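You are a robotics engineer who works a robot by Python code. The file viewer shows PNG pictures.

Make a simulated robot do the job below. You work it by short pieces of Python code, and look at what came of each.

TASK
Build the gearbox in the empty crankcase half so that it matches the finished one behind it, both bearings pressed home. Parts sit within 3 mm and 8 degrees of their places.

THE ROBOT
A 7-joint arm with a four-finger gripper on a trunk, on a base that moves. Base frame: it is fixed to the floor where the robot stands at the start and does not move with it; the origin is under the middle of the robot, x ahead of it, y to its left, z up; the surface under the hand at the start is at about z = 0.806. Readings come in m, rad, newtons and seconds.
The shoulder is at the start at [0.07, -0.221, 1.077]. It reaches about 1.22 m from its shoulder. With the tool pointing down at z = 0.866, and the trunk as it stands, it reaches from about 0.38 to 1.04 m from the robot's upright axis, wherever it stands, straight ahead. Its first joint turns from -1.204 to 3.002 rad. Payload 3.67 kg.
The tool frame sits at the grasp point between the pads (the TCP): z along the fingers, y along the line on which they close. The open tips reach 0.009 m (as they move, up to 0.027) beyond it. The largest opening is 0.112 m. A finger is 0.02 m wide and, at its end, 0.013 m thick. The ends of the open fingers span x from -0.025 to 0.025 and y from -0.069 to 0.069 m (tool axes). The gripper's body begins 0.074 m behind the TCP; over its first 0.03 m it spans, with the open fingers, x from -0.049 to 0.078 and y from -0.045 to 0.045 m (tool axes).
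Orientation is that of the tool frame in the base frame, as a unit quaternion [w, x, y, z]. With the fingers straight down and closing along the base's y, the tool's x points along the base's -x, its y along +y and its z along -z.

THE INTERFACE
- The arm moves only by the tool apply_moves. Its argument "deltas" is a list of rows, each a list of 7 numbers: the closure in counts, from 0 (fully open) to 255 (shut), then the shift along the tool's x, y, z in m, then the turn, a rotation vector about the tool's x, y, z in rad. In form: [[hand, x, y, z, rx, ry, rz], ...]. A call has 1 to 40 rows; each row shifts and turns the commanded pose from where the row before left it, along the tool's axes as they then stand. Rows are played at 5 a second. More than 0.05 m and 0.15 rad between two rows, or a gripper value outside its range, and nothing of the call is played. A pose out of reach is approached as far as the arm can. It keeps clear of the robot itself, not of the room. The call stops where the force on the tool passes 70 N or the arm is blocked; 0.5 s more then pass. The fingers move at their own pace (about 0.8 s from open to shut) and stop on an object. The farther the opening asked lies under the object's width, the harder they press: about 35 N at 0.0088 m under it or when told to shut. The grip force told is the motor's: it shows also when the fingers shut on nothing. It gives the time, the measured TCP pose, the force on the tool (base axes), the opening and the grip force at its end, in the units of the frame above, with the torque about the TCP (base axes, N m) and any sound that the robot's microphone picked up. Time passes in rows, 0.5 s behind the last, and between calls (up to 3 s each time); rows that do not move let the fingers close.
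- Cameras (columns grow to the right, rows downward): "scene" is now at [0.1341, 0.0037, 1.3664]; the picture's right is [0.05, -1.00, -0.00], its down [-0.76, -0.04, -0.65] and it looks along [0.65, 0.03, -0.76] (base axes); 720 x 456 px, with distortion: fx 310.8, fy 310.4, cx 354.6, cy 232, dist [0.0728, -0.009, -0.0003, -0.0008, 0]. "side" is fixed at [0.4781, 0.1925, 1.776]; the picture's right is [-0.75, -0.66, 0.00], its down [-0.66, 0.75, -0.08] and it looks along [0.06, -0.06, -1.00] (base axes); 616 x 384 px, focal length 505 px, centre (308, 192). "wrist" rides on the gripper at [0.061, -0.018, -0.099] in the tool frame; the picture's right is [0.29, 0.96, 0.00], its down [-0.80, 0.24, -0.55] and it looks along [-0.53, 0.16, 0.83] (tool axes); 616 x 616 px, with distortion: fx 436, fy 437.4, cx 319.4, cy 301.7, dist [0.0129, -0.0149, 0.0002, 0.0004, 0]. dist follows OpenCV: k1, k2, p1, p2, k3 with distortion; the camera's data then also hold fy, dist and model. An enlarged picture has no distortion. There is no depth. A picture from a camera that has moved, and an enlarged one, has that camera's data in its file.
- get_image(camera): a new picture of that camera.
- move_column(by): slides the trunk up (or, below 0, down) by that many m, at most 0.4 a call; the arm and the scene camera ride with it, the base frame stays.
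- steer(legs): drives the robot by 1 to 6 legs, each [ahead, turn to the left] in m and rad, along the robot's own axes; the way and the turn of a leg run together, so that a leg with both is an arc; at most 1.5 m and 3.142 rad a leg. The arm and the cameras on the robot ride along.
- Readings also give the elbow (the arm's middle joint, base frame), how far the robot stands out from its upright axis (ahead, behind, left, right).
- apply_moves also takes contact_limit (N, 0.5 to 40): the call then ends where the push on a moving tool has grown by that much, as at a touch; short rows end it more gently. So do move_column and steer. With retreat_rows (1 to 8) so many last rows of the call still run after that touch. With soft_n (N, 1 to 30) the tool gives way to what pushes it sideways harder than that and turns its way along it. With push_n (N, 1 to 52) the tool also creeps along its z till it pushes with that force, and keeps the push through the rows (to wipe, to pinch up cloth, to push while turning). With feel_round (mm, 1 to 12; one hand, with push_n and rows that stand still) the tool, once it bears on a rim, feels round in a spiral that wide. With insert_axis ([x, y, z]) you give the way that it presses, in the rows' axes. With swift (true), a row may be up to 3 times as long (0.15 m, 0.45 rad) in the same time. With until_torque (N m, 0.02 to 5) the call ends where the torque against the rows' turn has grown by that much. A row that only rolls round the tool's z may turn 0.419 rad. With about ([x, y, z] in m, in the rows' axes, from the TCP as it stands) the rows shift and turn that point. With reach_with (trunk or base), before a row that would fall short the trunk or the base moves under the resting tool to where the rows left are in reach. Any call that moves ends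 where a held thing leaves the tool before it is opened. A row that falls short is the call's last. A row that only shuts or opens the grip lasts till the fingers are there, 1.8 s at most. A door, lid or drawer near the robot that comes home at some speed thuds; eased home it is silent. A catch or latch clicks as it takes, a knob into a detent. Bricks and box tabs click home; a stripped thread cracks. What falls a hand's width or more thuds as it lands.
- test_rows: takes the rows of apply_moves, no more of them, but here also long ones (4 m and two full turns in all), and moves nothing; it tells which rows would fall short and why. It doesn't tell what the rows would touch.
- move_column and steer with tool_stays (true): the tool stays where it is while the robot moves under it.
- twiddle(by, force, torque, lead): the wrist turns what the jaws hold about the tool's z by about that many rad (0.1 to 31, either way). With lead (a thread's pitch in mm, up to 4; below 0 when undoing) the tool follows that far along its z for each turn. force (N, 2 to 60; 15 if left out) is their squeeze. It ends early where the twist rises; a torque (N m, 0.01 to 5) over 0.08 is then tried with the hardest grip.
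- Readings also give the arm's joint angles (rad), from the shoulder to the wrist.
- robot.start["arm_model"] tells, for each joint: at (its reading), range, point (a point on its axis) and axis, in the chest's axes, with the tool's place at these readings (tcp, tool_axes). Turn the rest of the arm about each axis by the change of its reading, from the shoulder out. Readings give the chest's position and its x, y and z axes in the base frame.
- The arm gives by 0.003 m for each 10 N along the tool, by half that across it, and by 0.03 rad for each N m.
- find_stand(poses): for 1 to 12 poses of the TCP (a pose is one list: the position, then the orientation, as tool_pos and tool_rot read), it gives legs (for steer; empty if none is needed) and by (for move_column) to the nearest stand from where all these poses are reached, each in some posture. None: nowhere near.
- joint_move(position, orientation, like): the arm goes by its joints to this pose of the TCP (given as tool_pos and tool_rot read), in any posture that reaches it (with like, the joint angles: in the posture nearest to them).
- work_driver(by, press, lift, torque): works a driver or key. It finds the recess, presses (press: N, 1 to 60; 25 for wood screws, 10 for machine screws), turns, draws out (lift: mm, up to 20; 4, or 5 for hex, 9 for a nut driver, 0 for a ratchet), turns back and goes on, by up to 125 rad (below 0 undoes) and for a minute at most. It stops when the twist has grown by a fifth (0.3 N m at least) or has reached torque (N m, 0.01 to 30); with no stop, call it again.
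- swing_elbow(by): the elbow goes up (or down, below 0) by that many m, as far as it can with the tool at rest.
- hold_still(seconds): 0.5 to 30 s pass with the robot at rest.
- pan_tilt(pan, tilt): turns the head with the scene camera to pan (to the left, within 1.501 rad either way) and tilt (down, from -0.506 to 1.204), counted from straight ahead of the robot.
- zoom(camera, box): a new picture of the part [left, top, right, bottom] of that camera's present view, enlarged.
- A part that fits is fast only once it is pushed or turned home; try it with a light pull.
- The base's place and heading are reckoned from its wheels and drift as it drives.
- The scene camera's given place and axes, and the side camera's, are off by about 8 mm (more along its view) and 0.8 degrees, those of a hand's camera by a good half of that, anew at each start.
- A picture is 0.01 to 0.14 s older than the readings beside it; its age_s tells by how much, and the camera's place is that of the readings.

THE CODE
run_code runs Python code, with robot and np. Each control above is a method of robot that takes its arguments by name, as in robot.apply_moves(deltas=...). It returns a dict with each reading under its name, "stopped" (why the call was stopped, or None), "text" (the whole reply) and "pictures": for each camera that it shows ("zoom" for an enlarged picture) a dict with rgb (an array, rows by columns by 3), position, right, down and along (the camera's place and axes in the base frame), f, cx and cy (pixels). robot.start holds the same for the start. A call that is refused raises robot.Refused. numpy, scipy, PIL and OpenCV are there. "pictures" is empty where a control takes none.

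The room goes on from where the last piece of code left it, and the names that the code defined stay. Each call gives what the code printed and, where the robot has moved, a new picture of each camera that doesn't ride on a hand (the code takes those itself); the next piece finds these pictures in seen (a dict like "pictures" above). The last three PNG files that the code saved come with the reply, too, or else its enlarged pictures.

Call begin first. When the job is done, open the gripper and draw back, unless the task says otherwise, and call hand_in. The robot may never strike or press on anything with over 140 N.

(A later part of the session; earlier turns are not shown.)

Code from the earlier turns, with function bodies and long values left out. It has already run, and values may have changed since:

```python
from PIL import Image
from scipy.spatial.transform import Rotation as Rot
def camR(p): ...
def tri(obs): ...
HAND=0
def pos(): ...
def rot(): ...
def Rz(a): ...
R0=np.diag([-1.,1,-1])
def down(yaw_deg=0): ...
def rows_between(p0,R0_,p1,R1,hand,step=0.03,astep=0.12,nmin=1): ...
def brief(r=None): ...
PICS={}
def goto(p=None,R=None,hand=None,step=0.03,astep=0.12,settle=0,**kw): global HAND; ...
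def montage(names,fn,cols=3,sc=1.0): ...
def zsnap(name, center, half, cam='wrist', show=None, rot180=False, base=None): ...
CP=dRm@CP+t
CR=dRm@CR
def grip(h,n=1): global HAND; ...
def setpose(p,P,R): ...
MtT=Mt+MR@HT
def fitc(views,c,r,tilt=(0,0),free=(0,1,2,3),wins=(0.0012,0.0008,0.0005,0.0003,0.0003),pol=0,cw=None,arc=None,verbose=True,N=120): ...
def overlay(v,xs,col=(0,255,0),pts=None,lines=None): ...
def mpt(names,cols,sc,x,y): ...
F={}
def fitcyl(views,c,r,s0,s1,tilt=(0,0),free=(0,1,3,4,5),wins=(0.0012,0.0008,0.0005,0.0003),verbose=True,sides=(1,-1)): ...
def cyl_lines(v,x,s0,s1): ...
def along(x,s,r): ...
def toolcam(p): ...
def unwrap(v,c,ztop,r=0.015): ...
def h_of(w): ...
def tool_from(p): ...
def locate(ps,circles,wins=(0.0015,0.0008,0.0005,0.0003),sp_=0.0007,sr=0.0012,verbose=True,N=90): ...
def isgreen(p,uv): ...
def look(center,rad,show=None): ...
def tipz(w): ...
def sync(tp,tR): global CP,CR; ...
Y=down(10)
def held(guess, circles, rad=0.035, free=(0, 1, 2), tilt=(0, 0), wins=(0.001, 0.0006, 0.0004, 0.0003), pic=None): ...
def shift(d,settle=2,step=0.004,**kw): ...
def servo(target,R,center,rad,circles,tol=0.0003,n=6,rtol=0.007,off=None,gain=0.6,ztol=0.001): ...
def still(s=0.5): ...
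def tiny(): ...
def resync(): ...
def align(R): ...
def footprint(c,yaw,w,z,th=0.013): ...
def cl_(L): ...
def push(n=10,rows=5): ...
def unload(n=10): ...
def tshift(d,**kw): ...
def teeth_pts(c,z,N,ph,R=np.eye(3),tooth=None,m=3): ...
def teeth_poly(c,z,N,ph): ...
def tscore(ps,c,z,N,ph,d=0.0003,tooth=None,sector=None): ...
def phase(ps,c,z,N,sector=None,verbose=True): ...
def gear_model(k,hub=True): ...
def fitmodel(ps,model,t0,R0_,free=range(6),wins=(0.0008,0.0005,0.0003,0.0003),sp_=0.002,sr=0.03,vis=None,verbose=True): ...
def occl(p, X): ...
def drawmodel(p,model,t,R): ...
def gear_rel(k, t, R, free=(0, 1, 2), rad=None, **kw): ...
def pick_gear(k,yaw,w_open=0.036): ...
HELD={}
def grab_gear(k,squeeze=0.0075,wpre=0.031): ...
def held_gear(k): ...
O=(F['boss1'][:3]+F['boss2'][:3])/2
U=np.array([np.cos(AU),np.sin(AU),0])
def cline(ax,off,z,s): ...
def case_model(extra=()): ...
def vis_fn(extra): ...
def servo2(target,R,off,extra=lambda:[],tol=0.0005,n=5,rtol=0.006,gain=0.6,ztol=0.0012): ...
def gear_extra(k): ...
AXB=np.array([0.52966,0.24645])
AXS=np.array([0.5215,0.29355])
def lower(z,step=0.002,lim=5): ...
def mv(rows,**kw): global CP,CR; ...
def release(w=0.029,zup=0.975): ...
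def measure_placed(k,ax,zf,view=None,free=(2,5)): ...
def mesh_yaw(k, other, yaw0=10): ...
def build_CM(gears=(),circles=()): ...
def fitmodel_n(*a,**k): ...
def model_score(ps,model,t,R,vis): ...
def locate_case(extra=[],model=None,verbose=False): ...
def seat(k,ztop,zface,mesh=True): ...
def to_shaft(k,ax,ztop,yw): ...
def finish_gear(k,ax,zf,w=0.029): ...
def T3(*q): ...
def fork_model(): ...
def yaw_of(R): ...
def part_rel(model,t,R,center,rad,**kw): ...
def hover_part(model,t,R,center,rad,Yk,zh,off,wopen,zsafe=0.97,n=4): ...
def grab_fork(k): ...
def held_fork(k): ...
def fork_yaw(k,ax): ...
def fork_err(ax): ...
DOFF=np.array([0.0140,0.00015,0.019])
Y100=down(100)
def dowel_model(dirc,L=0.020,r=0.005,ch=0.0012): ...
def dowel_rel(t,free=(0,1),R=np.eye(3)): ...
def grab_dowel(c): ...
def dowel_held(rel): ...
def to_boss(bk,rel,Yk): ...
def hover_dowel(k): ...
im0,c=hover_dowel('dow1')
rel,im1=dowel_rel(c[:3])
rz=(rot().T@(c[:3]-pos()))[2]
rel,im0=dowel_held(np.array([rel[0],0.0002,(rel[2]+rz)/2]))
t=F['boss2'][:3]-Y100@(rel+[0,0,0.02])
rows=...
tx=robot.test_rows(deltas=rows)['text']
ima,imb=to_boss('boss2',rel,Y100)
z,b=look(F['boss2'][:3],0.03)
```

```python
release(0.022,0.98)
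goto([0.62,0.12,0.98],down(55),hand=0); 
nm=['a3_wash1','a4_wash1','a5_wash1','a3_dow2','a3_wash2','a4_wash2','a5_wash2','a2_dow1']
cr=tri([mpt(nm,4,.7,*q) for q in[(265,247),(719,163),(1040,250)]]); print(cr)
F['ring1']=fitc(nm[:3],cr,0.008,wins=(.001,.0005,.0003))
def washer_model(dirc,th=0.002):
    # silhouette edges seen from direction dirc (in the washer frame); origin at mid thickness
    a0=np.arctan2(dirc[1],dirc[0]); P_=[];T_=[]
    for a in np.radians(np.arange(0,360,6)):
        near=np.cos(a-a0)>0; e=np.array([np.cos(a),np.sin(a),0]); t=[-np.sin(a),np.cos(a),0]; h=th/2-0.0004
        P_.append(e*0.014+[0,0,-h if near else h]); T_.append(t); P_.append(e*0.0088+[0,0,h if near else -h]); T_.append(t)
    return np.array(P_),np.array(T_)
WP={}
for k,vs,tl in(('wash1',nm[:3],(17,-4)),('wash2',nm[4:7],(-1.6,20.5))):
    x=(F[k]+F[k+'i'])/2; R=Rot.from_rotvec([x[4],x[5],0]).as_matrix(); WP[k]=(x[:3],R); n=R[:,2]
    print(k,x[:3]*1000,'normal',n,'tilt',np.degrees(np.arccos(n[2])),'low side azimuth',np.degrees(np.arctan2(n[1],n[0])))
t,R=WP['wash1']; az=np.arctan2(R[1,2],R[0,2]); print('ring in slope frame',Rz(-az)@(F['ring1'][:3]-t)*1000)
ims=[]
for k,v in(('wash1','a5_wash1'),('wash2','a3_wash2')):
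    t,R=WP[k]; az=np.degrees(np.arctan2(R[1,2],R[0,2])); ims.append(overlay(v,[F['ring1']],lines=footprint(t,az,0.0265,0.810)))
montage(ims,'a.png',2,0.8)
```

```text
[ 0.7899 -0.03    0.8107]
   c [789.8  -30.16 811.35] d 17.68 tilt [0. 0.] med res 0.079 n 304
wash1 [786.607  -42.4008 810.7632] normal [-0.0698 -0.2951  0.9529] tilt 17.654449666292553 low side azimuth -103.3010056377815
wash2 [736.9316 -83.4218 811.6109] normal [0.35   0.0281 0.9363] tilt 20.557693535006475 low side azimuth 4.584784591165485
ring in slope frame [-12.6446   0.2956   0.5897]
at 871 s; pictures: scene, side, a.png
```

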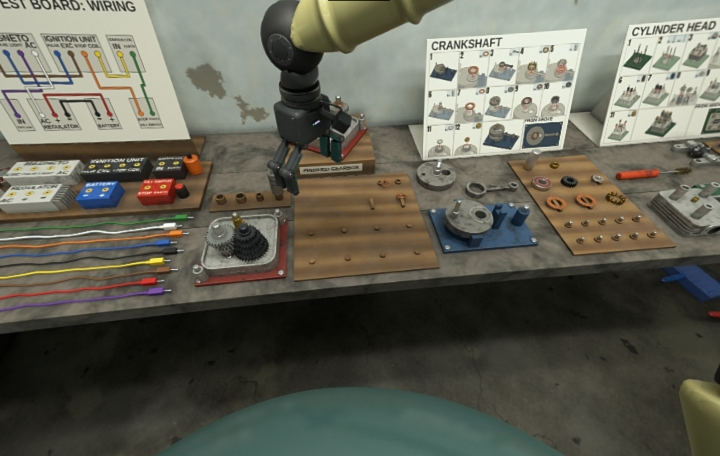

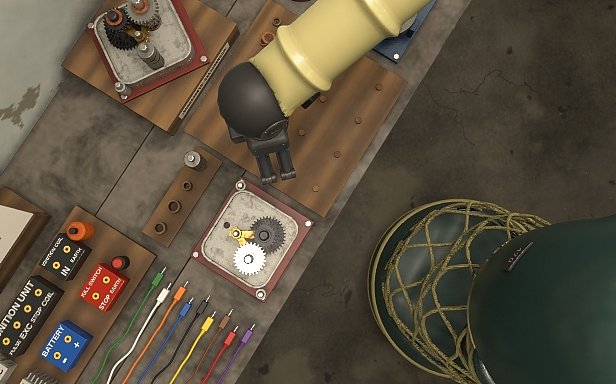

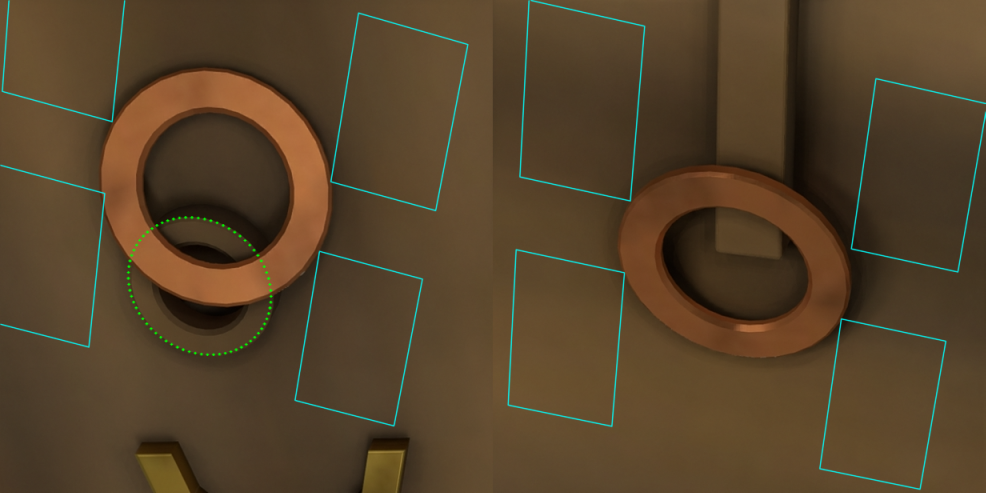

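```python
def wmodel(t,R,cam): return washer_model(R.T@(cam-t))
def hover_washer(k,via):
    t,R=WP[k]; az=np.degrees(np.arctan2(R[1,2],R[0,2])); psi=az+180; Yk=down(psi); print('psi',psi)
    for p,y in via: goto(p,down(y))
    cam=t+[0,0,0.04]+Yk@MtT; M=wmodel(t,R,cam)
    return hover_part(M,t,R,[0,0,0],0.028,Yk,0.85,np.array([-0.00055,0.00015,0.022]),0.037,zsafe=0.95),Yk
k='wash2'; t,R=WP[k]
rows=rows_between(CP,CR,np.array([0.70,-0.03,0.96]),down(120),HAND,0.1,0.3)+rows_between(np.array([0.70,-0.03,0.96]),down(120),np.r_[t[:2],0.95],down(184.6),HAND,0.1,0.3)+rows_between(np.r_[t[:2],0.95],down(184.6),np.r_[t[:2],0.83],down(184.6),HAND,0.1,0.3)
tx=robot.test_rows(deltas=rows)['text']; print(tx); assert 'every row' in tx
im,Yk=hover_washer(k,[([0.70,-0.03,0.98],120)]); Image.fromarray(im).resize((500,500)).save('a.png')
```

```text
every row is in reach
psi 184.5847845911655
  err [-2.11  0.24 -2.01] [ 0.9 -1.1 -8.2]
  err [-0.91 -0.66 -0.32] [ 1.2 -1.3 -7. ]
  err [-0.66 -0.17  0.05] [ 1.2 -1.3 -7. ]
  err [0.21 0.2  0.48] [-0.3 -1.8 -7.6]
at 883 s; pictures: scene, side, a.png
```

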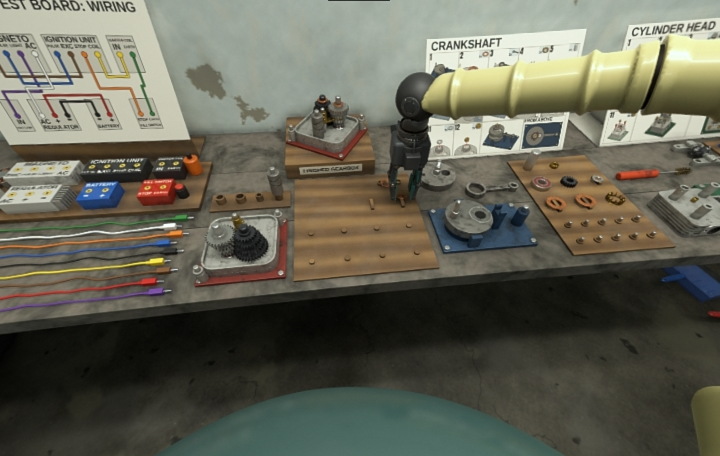

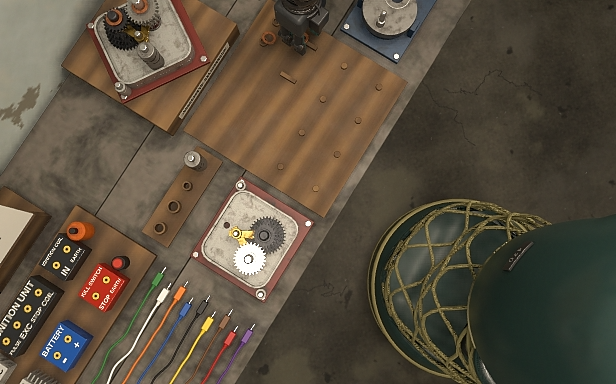

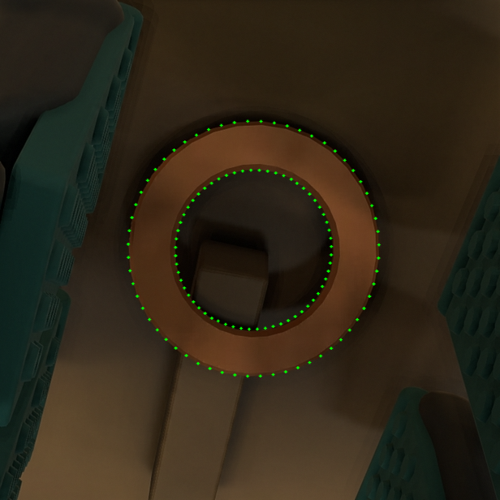

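```python
def held_washer(k):
    ht,hR=HELD[k]; z,b=look(pos()+rot()@ht,0.024); q=toolcam(z); M=wmodel(ht,hR,MtT)
    t2,R2=fitmodel([q],M,ht,hR,free=(0,1,3,4),wins=(.001,.0006,.0003,.0002),sp_=0.001,sr=0.03); HELD[k]=(t2,R2)
    n=R2[:,2]; print('  held',np.round(t2*1000,2),'tilt x %.1f y %.1f'%(np.degrees(np.arcsin(n[0])),np.degrees(np.arcsin(n[1]))))
    return drawmodel(q,M,t2,R2)
def grab_washer(k):
    t,R=WP[k]
    goto([CP[0],CP[1],0.838],step=0.003,contact_limit=2.5)
    r=goto([CP[0],CP[1],0.831],step=0.0007,contact_limit=2.0); print('  touch' if r['stopped'] else '  NO TOUCH',np.round(pos()*1000,1))
    z,b=look(t,0.024); tp,tR=tool_from(z); M=wmodel(t,R,z['position']); t2,R2=fitmodel([z],M,t+[0,0,tp[2]-0.8331],R,free=(0,1),wins=(.0015,.0008,.0004,.0003))
    HELD[k]=(tR.T@(t2-tp),tR.T@R2); print('  before grip',np.round(HELD[k][0]*1000,2)); im0=drawmodel(z,M,t2,R2)
    d=HELD[k][0]-[-0.00055,0.00015,0]; d[2]=0
    if np.linalg.norm(d)>0.0007: tshift(d*0.7+[0,0,-0.0004],settle=1)
    grip(h_of(0.031),1); grip(h_of(0.0225),3); still()
    HELD[k]=(np.r_[-0.0005,0.00015,HELD[k][0][2]],HELD[k][1])
    im1=held_washer(k)
    shift([0,0,0.01],step=0.002,settle=0); shift([0,0,0.02],step=0.008,settle=1); still()
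    return im0,im1,held_washer(k)
ims=grab_washer(k); montage(list(ims),'a.png',3,0.65)
```

```text
EXTRA: ['stopped in row 9: th..contact']
  touch [737.4 -83.  833.7]
   fit t [737.19 -83.94 812.04] d [ 0.26 -0.51  0.  ] drot deg [0. 0. 0.] inl 77 / 120
  before grip [-0.83  0.45 21.49]
  meanF [-0.43, 0.54, 0.77] T [0.0, 0.0, -0.01] pos [737.7 -82.8 833.7] w 0.0253 g 9.6
   fit t [-0.57  0.12 21.49] d [-0.07 -0.03  0.  ] drot deg [-0.46 -0.38  0.  ] inl 70 / 104
  held [-0.57  0.12 21.49] tilt x 20.9 y -0.2
  meanF [0.18, 0.23, 0.37] T [-0.02, -0.04, -0.01] pos [736.6 -83.7 863.3] w 0.0253 g 10.2
   fit t [-0.58  0.1  21.49] d [-0.01 -0.02  0.  ] drot deg [-0.24 -0.11  0.  ] inl 78 / 103
  held [-0.58  0.1  21.49] tilt x 21.0 y -0.5
at 892 s; pictures: scene, side, a.png
```

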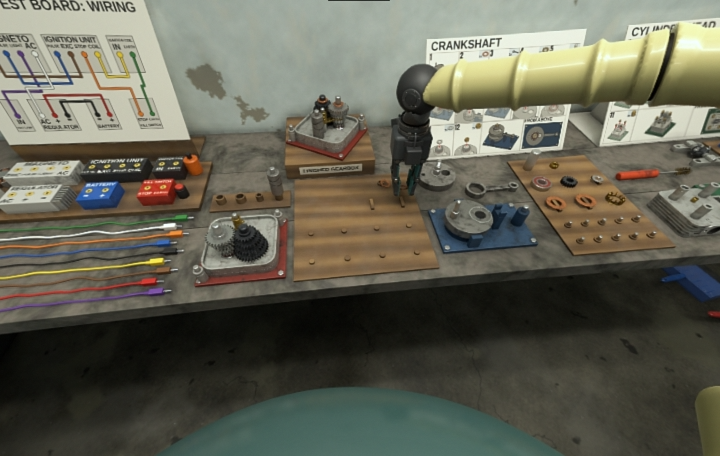

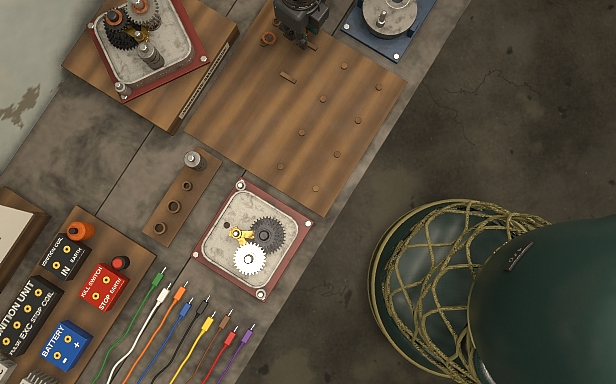

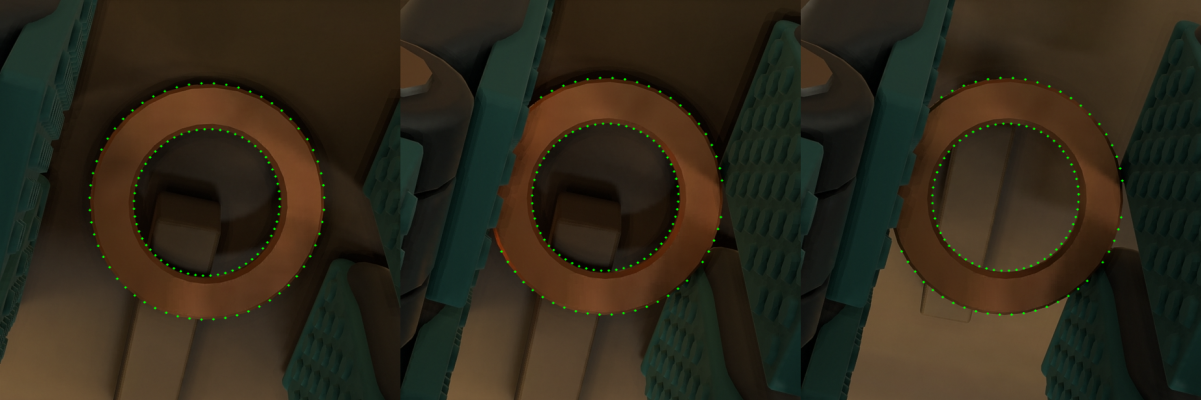

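```python
def level_R(k,yaw=10):
    n=down(yaw)@HELD[k][1][:,2]; ax=np.cross(n,[0,0,1]); return Rot.from_rotvec(ax/np.linalg.norm(ax)*np.arccos(n[2])).as_matrix()@down(yaw)
CM=build_CM([('B4',AXB,0.8866),('S4',AXS,0.8866)],[])
def washer_over(k,ax,ztop,via):
    resync(); goto([CP[0],CP[1],0.96])
    for p,y in via: goto(p,down(y),astep=0.14)
    Rk=level_R(k); ht=HELD[k][0]; t=np.r_[ax,0.95]-Rk@ht
    tx=robot.test_rows(deltas=rows_between(CP,CR,t,Rk,HAND,0.1,0.3)+rows_between(t,Rk,t-[0,0,0.055],Rk,HAND,0.1,0.3))['text']; assert 'every row' in tx,tx
    goto(t,Rk,step=0.02); t=np.r_[ax,ztop+0.007]-Rk@ht; goto(t,Rk,step=0.008,settle=2,contact_limit=3)
    im=held_washer(k); ht=HELD[k][0]
    b,e=servo2([*ax,t[2]-0.001],Rk,ht,tol=0.0005,n=5,rtol=0.012)
    z,_=look(np.r_[ax,ztop],0.035); setpose(z,b['position'],camR(b))
    return overlay(z,[np.r_[ax,ztop-0.002,0.0085 if ztop<0.91 else 0.0075]]),drawmodel(b,CM,O,np.eye(3)),e
im0,im1,e=washer_over(k,AXB,0.9065,[([0.68,0.0,0.98],110),([0.60,0.15,0.985],30)])
montage([im0,im1],'a.png',2,0.8); zsnap('tmp2',[*AXB,0.905],35,cam='scene',show='b.png');
```

```text
fit t [-0.67 -0.25 21.49] d [-0.09 -0.36  0.  ] drot deg [-0.17  0.16  0.  ] inl 33 / 92
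  held [-0.67 -0.25 21.49] tilt x 20.9 y -0.6
   loc [6.65, [-0.5, -0.1, -1.0], 6.63, [-0.5, -0.0, -1.1], 6.64, [-0.5, -0.1, -1.0], 6.63, [-0.5, -0.1, -1.0], 6.64, [-0.5, -0.1, -1.0]]
  servo err mm [ 0.58  1.16 -1.78] mrad [ 2.4 -5.9  0.9] | vs reading [ 0.  -0.2  1.4]
  servo err mm [ 0.24  0.41 -0.49] mrad [ 2.1 -5.4  0.8] | vs reading [-1.3 -0.2  1.1]
at 902 s; pictures: scene, side, a.png, b.png
```

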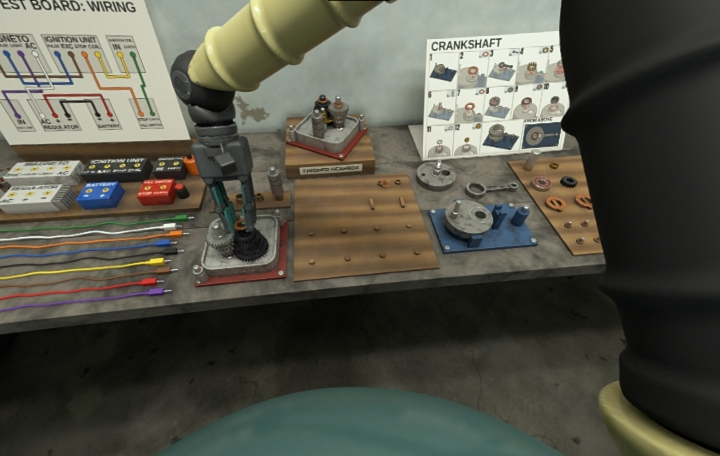

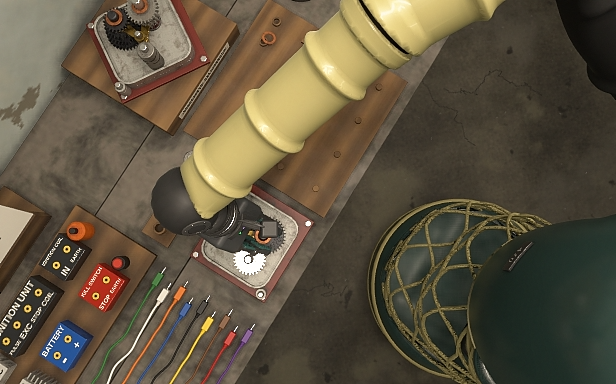

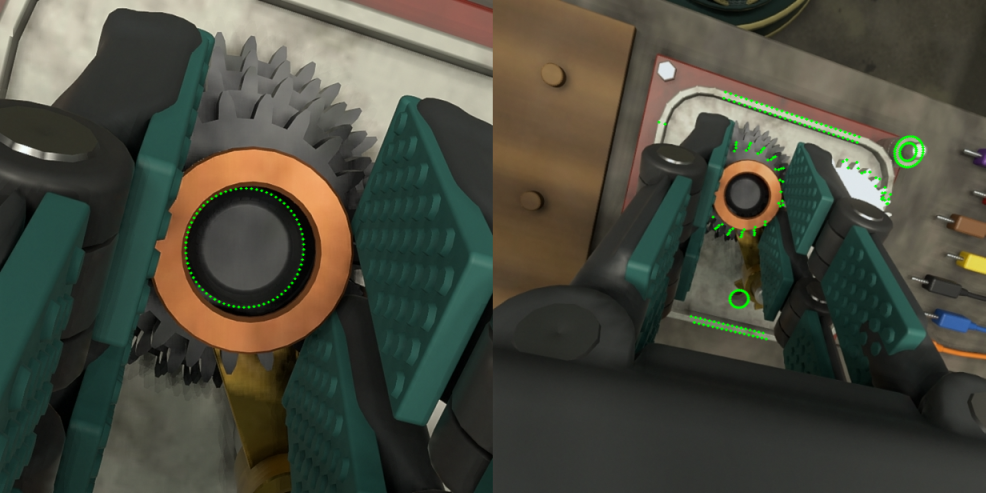

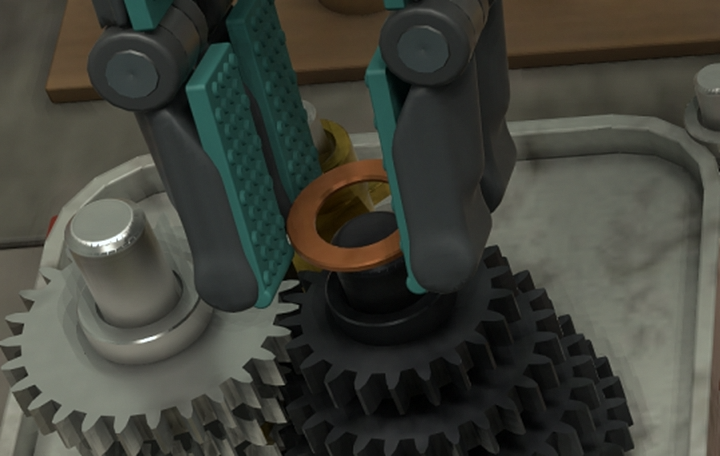

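```python
HELD[k]=(np.array([-0.00058,0.0001,0.0215]),HELD[k][1]); ht=HELD[k][0]
zt=0.8945-(CR@ht)[2]
s=lower(zt,0.0007,2.5); still(); print('washer centre',(pos()+rot()@ht)*1000)
im=held_washer(k); Image.fromarray(im).resize((400,400)).save('a.png'); zsnap('tmp2',[*AXB,0.90],30,cam='scene',show='b.png');
```

```text
EXTRA: ['stopped in row 25: t..contact']
  lower-> [537.  249.  918.9] F [-1.1, -0.3, 0.8] T [-0.03, 0.01, 0.02] STOP
  meanF [0.63, -0.07, 0.43] T [-0.01, -0.03, 0.02] pos [537.  249.  918.9] w 0.0258 g 10.0
washer centre [529.8495 247.5916 898.6643]
   fit t [-0.56 -0.41 21.5 ] d [ 0.02 -0.51  0.  ] drot deg [-0.7  -0.16  0.  ] inl 36 / 83
  held [-0.56 -0.41 21.5 ] tilt x 21.0 y -1.3
at 909 s; pictures: scene, side, a.png, b.png
```

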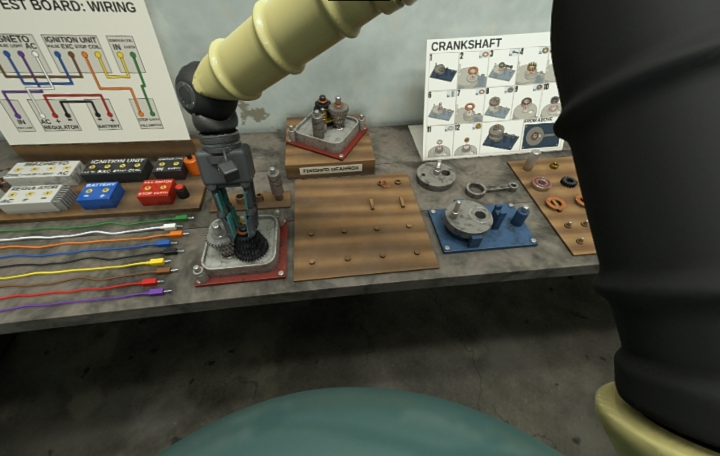

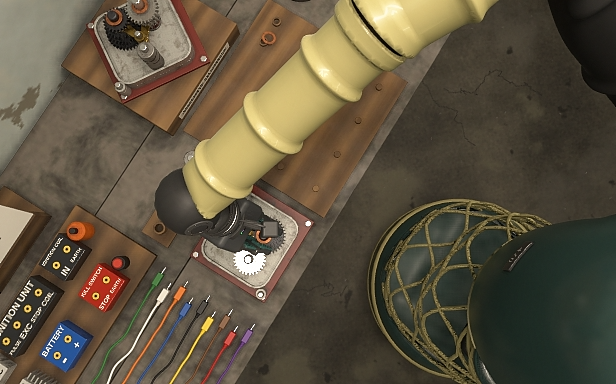

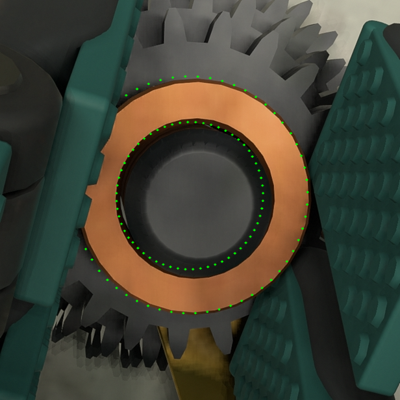

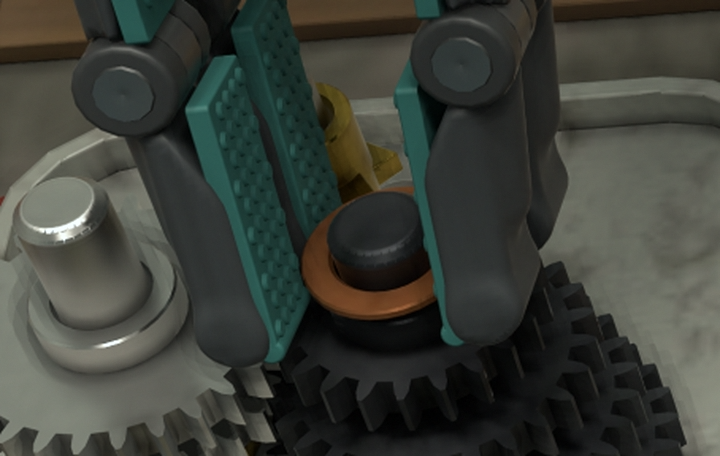

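```python
shift([0,0,0.001],settle=1)
release(0.033,0.975)
zsnap('tmp2',[*AXB,0.90],30,cam='scene',show='b.png');
goto([0.56,0.22,0.985],Y)
k='wash1'; im,Yk=hover_washer(k,[([0.68,0.05,0.98],50)]); 
ims=grab_washer(k); montage([im,ims[0],ims[2]],'a.png',3,0.6)
```

```text
psi 76.6989943622185
  err [-0.48 -1.17 -0.  ] [-9.   2.2  2.2]
  err [-0.75 -0.67  0.14] [-0.6  2.8  2.1]
  err [-0.01 -0.52  0.36] [0.2 2.6 1.9]
  err [ 0.78 -0.32 -0.23] [-0.7  3.4  1.2]
EXTRA: ['stopped in row 5: th..contact']
EXTRA: ['stopped in row 4: th..contact']
  touch [785.6 -41.2 839.3]
   fit t [786.39 -44.03 816.6 ] d [-0.22 -1.63  0.  ] drot deg [0. 0. 0.] inl 30 / 76
  before grip [ 0.95 -0.71 22.34]
  meanF [0.09, -0.93, 2.78] T [0.02, -0.02, 0.01] pos [785.3 -43.6 840.3] w 0.0217 g 0.3
   fit t [ 0.96 -0.64 22.34] d [ 1.46 -0.79  0.  ] drot deg [ 0.13 -0.16  0.  ] inl 30 / 61
  held [ 0.96 -0.64 22.34] tilt x 17.8 y -0.1
  meanF [0.36, 0.24, -0.01] T [0.01, -0.01, -0.01] pos [786.2 -43.4 868.1] w 0.0217 g 0.1
   fit t [ 0.82 -0.57 22.34] d [-0.14  0.07  0.  ] drot deg [-0.09 -0.12  0.  ] inl 8 / 16
  held [ 0.82 -0.57 22.34] tilt x 17.9 y -0.2
at 935 s; pictures: scene, side, b.png, a.png
```

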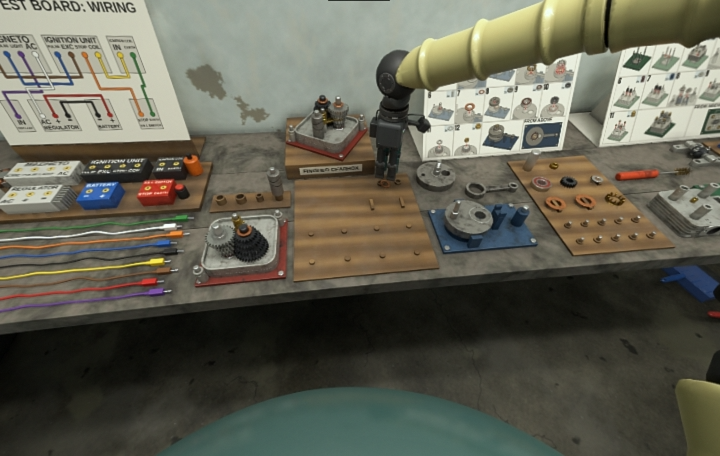

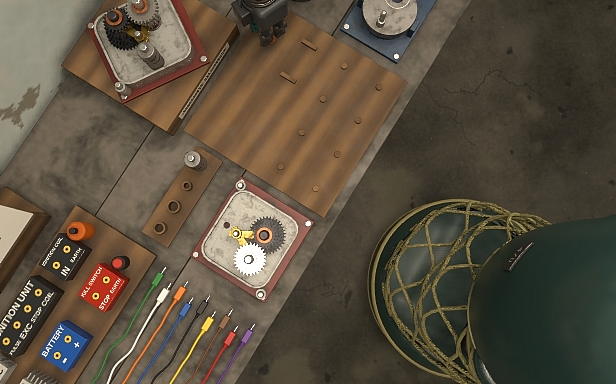

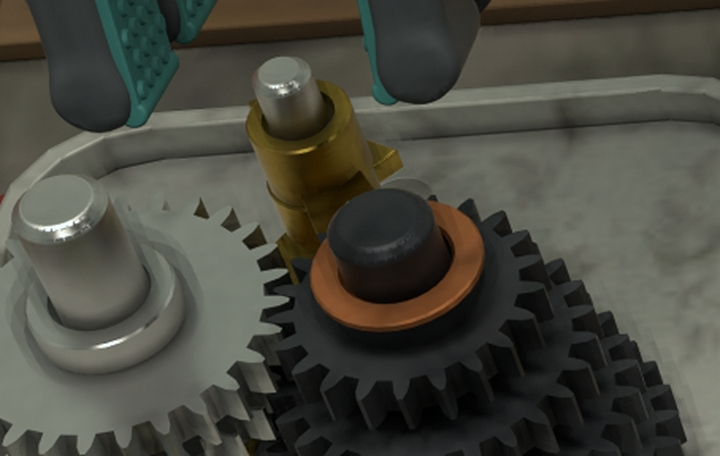

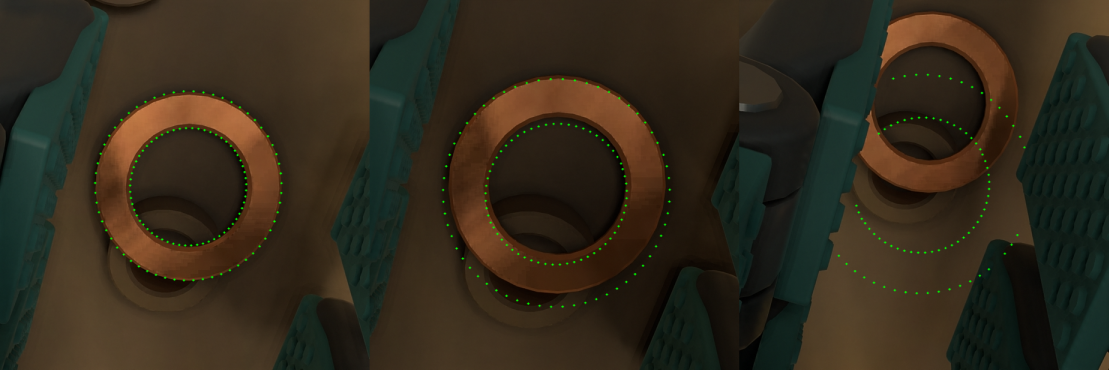

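```python
grip(h_of(0.07),2); shift([0,0,0.02],settle=2)
t,R=WP['wash1']; z,b=look(t+[0.003,-0.012,0],0.045); tp,tR=tool_from(z)
M=wmodel(t,R,z['position']); t2,R2=fitmodel([z],M,t,R,free=(0,1),wins=(.0015,.0008,.0004,.0003))
c2=tri([(PICS['a3'],223,276),(PICS['a4'],1012-616,288),(PICS['a5'],(476-370)/0.6,(430-370)/0.6)]); print(c2)
F['ring2']=fitc([z,'a3','a4','a5'],np.r_[c2[:2],0.8113],0.0088,wins=(.001,.0006,.0004),free=(0,1,3))
az=np.arctan2(R[1,2],R[0,2]); print('ring2 in slope frame',Rz(-az)@(F['ring2'][:3]-t)*1000)
Image.fromarray(overlay(z,[F['ring1'],F['ring2']],lines=footprint(t,76.7,0.037,0.8113))).save('a.png')
```

```text
fit t [786.41 -42.68 810.76] d [-0.2  -0.28  0.  ] drot deg [0. 0. 0.] inl 53 / 116
[ 0.7983 -0.0779  0.8077]
   c [797.71 -77.86 811.3 ] d 17.71 tilt [0. 0.] med res 0.266 n 474
ring2 in slope frame [31.9576 18.9635  0.5368]
at 937 s; pictures: scene, side, a.png
```

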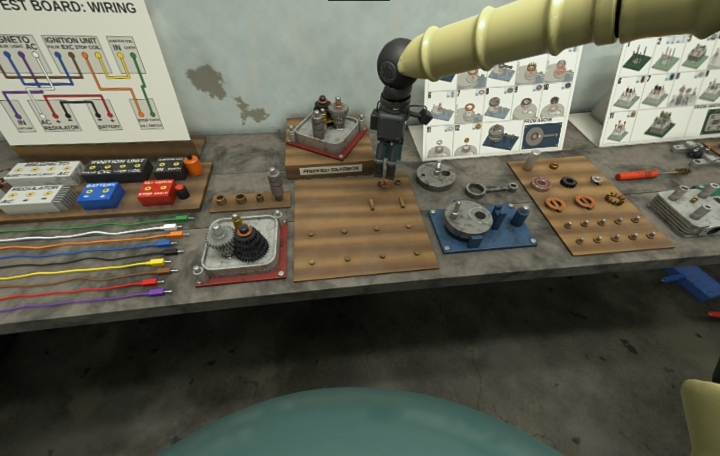

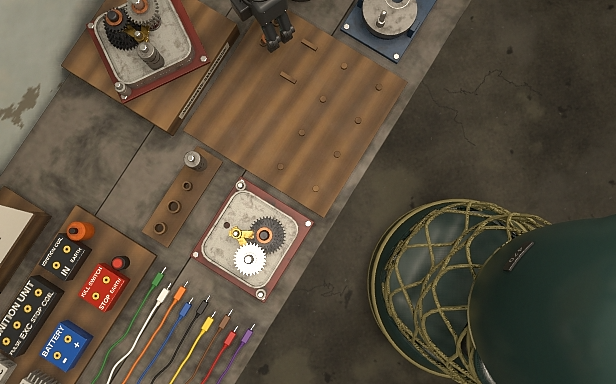

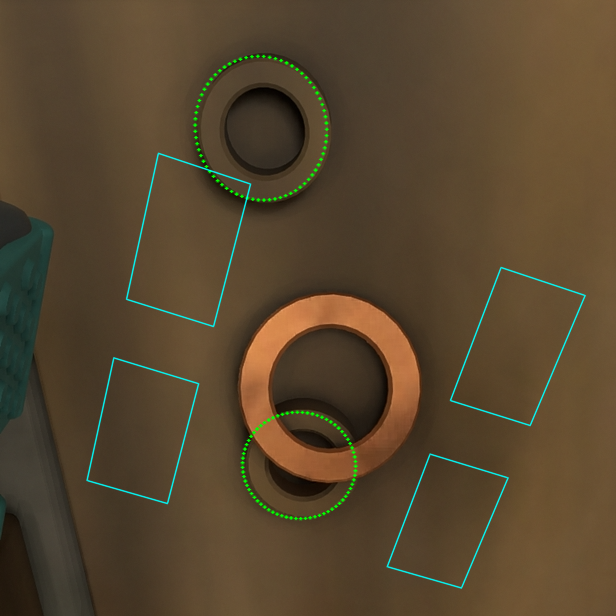

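```python
im0=overlay(z,[F['ring1'],F['ring2']],lines=footprint(t,89.7,0.0265,0.8113,0.017))
k='wash1'; Yk=down(89.7); resync(); M=wmodel(t,R,t+[0,0,0.04]+Yk@MtT)
im1=hover_part(M,t,R,[0,0,0],0.028,Yk,0.85,np.array([-0.0002,0.00015,0.022]),0.034,zsafe=0.88)
goto([CP[0],CP[1],0.842],step=0.003,contact_limit=2.5)
r=goto([CP[0],CP[1],0.831],step=0.0007,contact_limit=2.0); print('  touch' if r['stopped'] else '  NO TOUCH',np.round(pos()*1000,1))
z,b=look(t,0.035); tp,tR=tool_from(z); M=wmodel(t,R,z['position']); t2,R2=fitmodel([z],M,t,R,free=(0,1),wins=(.0015,.0008,.0004,.0003))
HELD[k]=(tR.T@(t2-tp),tR.T@R2); print('  before grip',np.round(HELD[k][0]*1000,2)); im2=drawmodel(z,M,t2,R2)
montage([im0,im2],'a.png',2,0.7)
```

```text
err [-1.29 -0.27 -1.9 ] [-1.4 -0.8  0.2]
  err [-0.44 -0.19 -0.41] [-0.4 -0.5  0.6]
EXTRA: ['stopped in row 15: t..contact']
  touch [786.5 -41.9 833.8]
   fit t [785.76 -42.28 810.76] d [-0.84  0.12  0.  ] drot deg [0. 0. 0.] inl 50 / 120
  before grip [-0.7   0.38 22.55]
at 945 s; pictures: scene, side, a.png
```

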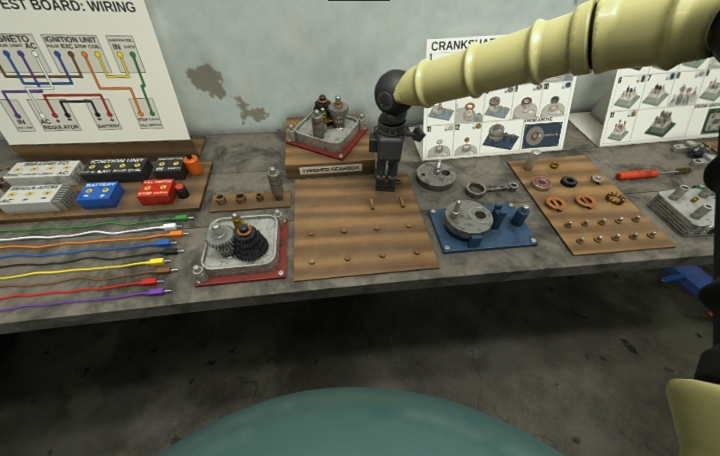

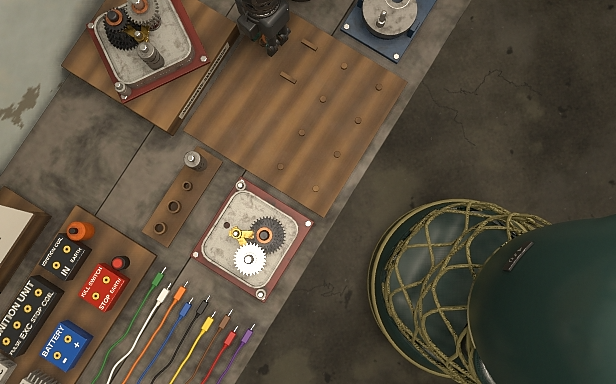

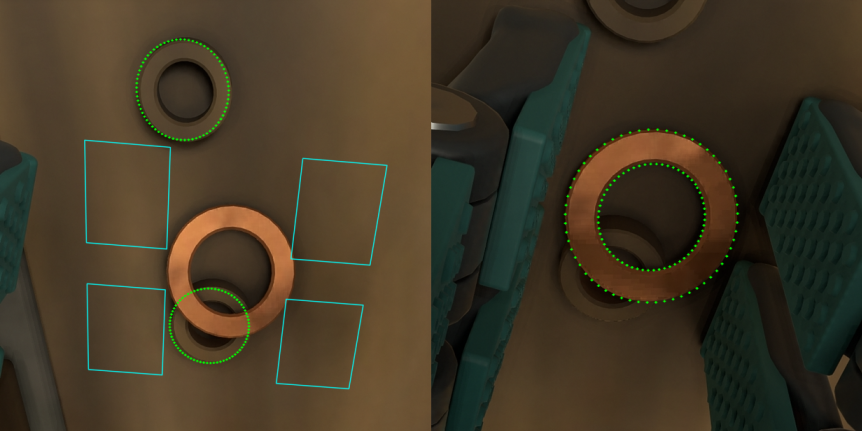

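```python
grip(h_of(0.030),1); grip(h_of(0.0225),3); still()
HELD[k]=(np.r_[-0.00057,0.00012,HELD[k][0][2]],HELD[k][1])
im1=held_washer(k)
shift([0,0,0.01],step=0.002,settle=0,contact_limit=4); shift([0,0,0.02],step=0.008,settle=1); still()
im2=held_washer(k); montage([im1,im2],'a.png',2,0.65)
```

```text
meanF [0.58, 0.04, 0.64] T [-0.01, -0.01, 0.01] pos [786.4 -41.3 832.8] w 0.0262 g 12.8
   fit t [-0.21  0.23 22.55] d [0.36 0.11 0.  ] drot deg [-0.76 -0.59  0.  ] inl 67 / 107
  held [-0.21  0.23 22.55] tilt x 17.7 y 3.2
  meanF [0.08, -0.08, -0.39] T [0.0, 0.01, 0.01] pos [786.7 -42.3 861.6] w 0.0262 g 12.9
   fit t [ 0.14 -0.07 22.55] d [ 0.35 -0.3   0.  ] drot deg [-1.22 -0.85  0.  ] inl 35 / 80
  held [ 0.14 -0.07 22.55] tilt x 18.6 y 2.1
at 950 s; pictures: scene, side, a.png
```

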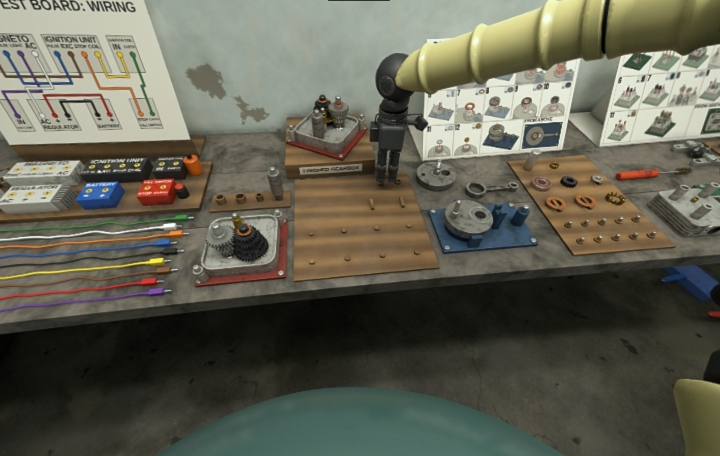

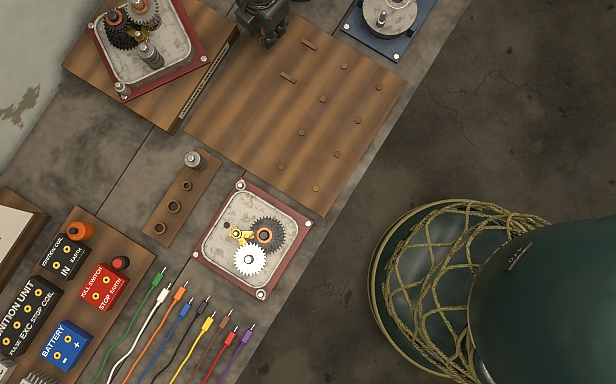

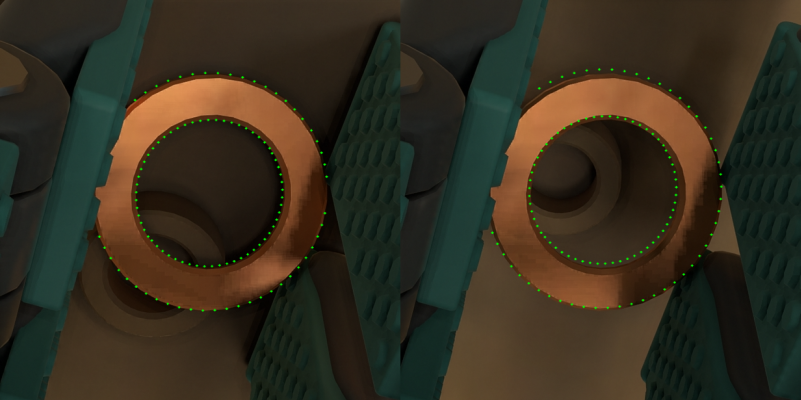

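```python
n=np.array([np.sin(np.radians(17.5)),np.sin(np.radians(3.4)),0]); n[2]=-np.sqrt(1-n@n)
ax_=np.cross([0,0,-1],n); hR=Rot.from_rotvec(ax_/np.linalg.norm(ax_)*np.arccos(-n[2])).as_matrix()@R0
HELD[k]=(np.array([-0.00025,0.0002,0.02255]),hR); ht=HELD[k][0]
_hw=held_washer
held_washer=lambda k:None
im0,im1,e=washer_over(k,AXS,0.9165,[([0.68,0.06,0.985],50),([0.60,0.2,0.99],10)])
held_washer=_hw
assert np.linalg.norm(e[:2])<0.0012
zt=0.8945-(CR@ht)[2]
s=lower(zt,0.001,2.5); still(); print('washer centre',(pos()+rot()@ht)*1000)
Image.fromarray(im0).resize((400,400)).save('a.png'); zsnap('tmp2',[*AXS,0.90],30,cam='scene',show='b.png');
```

```text
loc [5.94, [0.4, -0.0, -0.1], 5.91, [0.4, -0.0, -0.0], 5.93, [0.4, 0.0, -0.0], 5.97, [0.3, 0.1, -0.3], 5.92, [0.4, -0.1, -0.2]]
  servo err mm [-0.37 -0.37 -1.86] mrad [-0.   3.5  3.6] | vs reading [-1.3 -0.5  0.1]
  servo err mm [-0.53 -0.43 -0.5 ] mrad [0.5 4.1 3.2] | vs reading [-1.3 -0.9  0.3]
  servo err mm [ 0.44 -0.61 -0.69] mrad [1.6 4.1 4. ] | vs reading [-1.1 -0.5  0.4]
  servo err mm [ 0.13  0.77 -0.32] mrad [0.1 4.3 2. ] | vs reading [-0.3 -0.7 -0.4]
  servo err mm [ 0.21 -0.31  0.08] mrad [1.3 4.3 3.2] | vs reading [-0.4 -1.3  1.1]
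EXTRA: ['stopped in row 28: t..contact']
  lower-> [528.9 292.2 920.1] F [-0.1, -0.2, 0.7] T [-0.01, -0.01, 0.0] STOP
  meanF [-0.39, 0.07, 0.96] T [0.01, -0.05, 0.02] pos [528.9 292.2 920.1] w 0.0262 g 12.6
washer centre [522.2942 292.5745 898.5401]
at 967 s; pictures: scene, side, a.png, b.png
```

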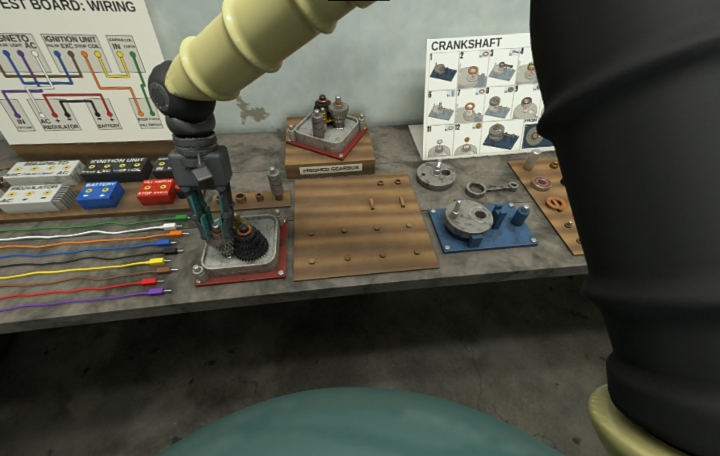

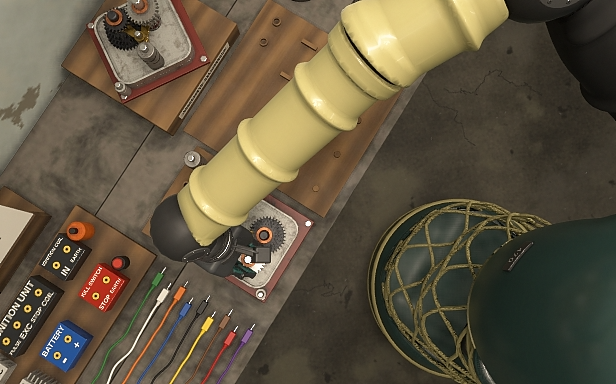

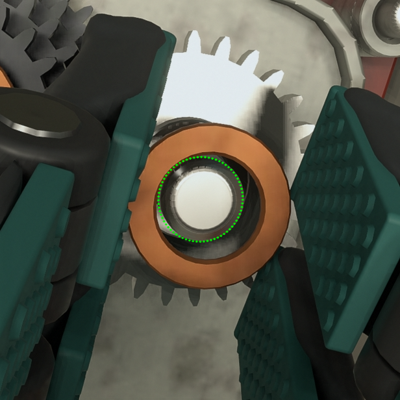

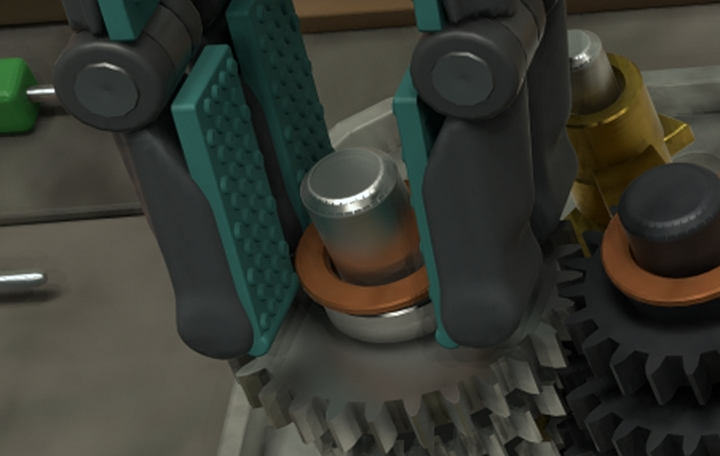

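```python
shift([0,0,0.001],settle=1)
release(0.032,0.985)
goto([0.58,0.27,0.995],Y,hand=h_of(0.045))
c=F['drumc'].copy(); cg=along(c,-0.02,0)[:3]
goto([cg[0],cg[1],0.99],Y); goto([cg[0],cg[1],0.942],step=0.01,settle=2,contact_limit=4)
def drum_rel():
    z,b=look(c[:3]-[0,0,0.025],0.035); tp,tR=tool_from(z)
    x=fitcyl([z],c[:3],0.01495,-0.065,-0.014,tilt=c[4:],free=(0,1),verbose=False); t=fitc([z],along(c,-0.012,0)[:3],0.01495,free=(0,1),arc=[(100,260)],verbose=False,wins=(.0015,.0008,.0005,.0003))
    r1=tR.T@(along(x,-0.012,0)[:3]-tp); r2=tR.T@(t[:3]-tp); print('  drum sil',np.round(r1*1000,2),'rim',np.round(r2*1000,2))
    return np.array([r2[0],(r1[1]+r2[1])/2,r2[2]]),overlay(z,[t],lines=cyl_lines(z,x,-0.07,-0.012))
resync(); rel,im0=drum_rel(); d=rel-[-0.0005,0.00015,0]; d[2]=0
er=Rot.from_matrix(Y@rot().T).as_rotvec(); print(er*1000)
goto(CP+CR@d*0.75,Rot.from_rotvec(er*0.6).as_matrix()@CR,settle=1)
goto([CP[0],CP[1],0.903],step=0.005,settle=2,contact_limit=3); brief()
rel,im1=drum_rel(); montage([im0,im1],'a.png',2,0.7)
```

```text
drum sil [-0.64  0.49 49.  ] rim [-0.    0.33 49.01]
[ 4.6842 -7.6244  6.2564]
pos [0.7143 0.2317 0.9026] z_ax [ 0.    -0.002 -1.   ] yaw 10.2 F [-0.6, 0.5, 0.2] T [0.03, 0.02, 0.0] w 0.0452 g 0.1 stop None
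  drum sil [-0.55 -0.1  10.03] rim [ 0.45 -0.29 10.03]
at 981 s; pictures: scene, side, a.png
```

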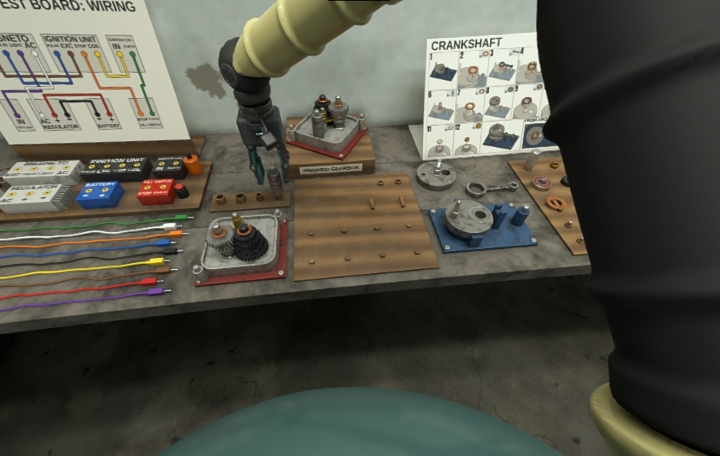

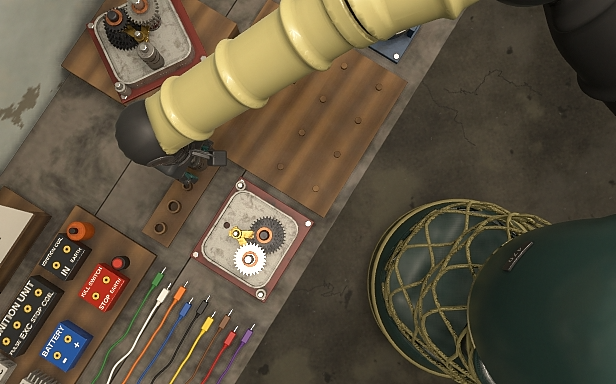

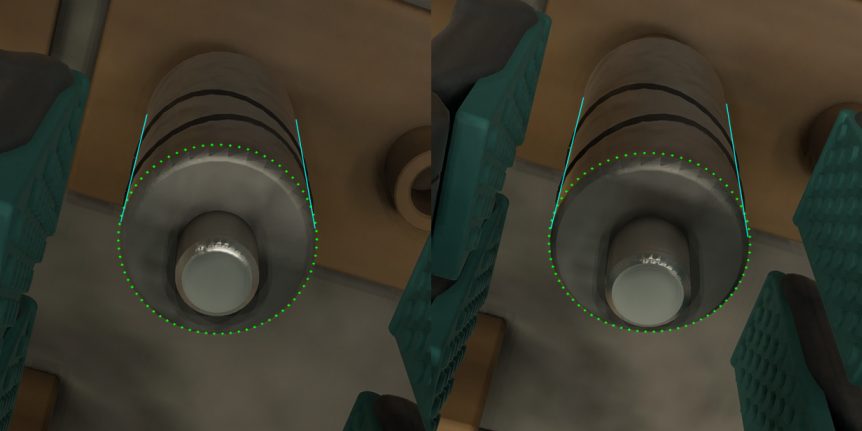

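```python
ztop_t=(rot().T@(c[:3]-pos()))[2]
grip(h_of(0.034),1); grip(h_of(0.0205),3); still(); print('top z in tool',ztop_t,(rot().T@(c[:3]-pos()))[2]); ztop_t=(ztop_t+(rot().T@(c[:3]-pos()))[2])/2
def drum_held():
    z,b=look(pos()-[0,0,0.03],0.035); q=toolcam(z)
    t=fitc([q],[-0.0005,0.0001,ztop_t],0.0046,free=(0,1,3),wins=(.0008,.0005,.0003))
    t2=fitc([q],[-0.0005,0.0001,ztop_t+0.0013],0.006,free=(0,1),wins=(.0006,.0004,.0003))
    bt=fitc([q],[-0.0005,0.0001,ztop_t+0.0755],0.01495,free=(0,1),wins=(.001,.0006,.0003),arc=[(-40,70)])
    return t2,bt,overlay(q,[t,t2,bt])
r=shift([0,0,0.03],step=0.003,settle=0,contact_limit=10); assert not r['stopped']
goto([CP[0],CP[1],0.978],step=0.008,settle=1); still()
t2,bt,im0=drum_held()
T=F['hDrum']; AXD=T[:2]; resync(); Yd=down(np.degrees(np.arctan2(-rot()[1,0],-rot()[0,0])))
goto([0.66,0.27,0.978],Yd); goto([*(AXD+U[:2]*0.004),0.978],Yd,step=0.015,settle=1)
CM=case_model([]); CM=build_CM([('B4',AXB,0.8866),('S4',AXS,0.8866)],[])
tp,tR,b=locate_case([(pos()-[0,0,dz],0.017) for dz in(0.01,0.03,0.05,0.075)],verbose=True); sync(tp,tR); print(tp*1000)
montage([im0,drawmodel(b,CM,O,np.eye(3))],'a.png',2,0.8); zsnap('tmp2',pos()-[0,0,0.07],30,cam='scene',show='b.png');
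```

```text
meanF [0.17, 0.07, -0.36] T [0.0, -0.04, -0.02] pos [713.7 231.7 901.6] w 0.028 g 27.1
top z in tool -0.0018416790166362132 -0.002842256960996
  meanF [0.01, -0.14, -3.99] T [-0.04, 0.0, 0.0] pos [714.5 233.5 977.1] w 0.028 g 27.8
   c [-0.26  0.3  -2.34] d 10.32 tilt [0. 0.] med res 0.109 n 120
   c [-0.21  0.45 -1.04] d 12.00 tilt [0. 0.] med res 0.028 n 119
   c [-1.62 -0.2  73.16] d 29.90 tilt [0. 0.] med res 0.041 n 120
   loc [5.46, [0.3, 0.1, 0.3], 5.41, [0.4, 0.2, 0.3], 5.5, [0.3, 0.2, 0.4], 5.45, [0.4, 0.2, 0.3], 5.43, [0.4, 0.2, 0.3]]
[601.7514 280.8683 977.9599]
at 991 s; pictures: scene, side, a.png, b.png
```

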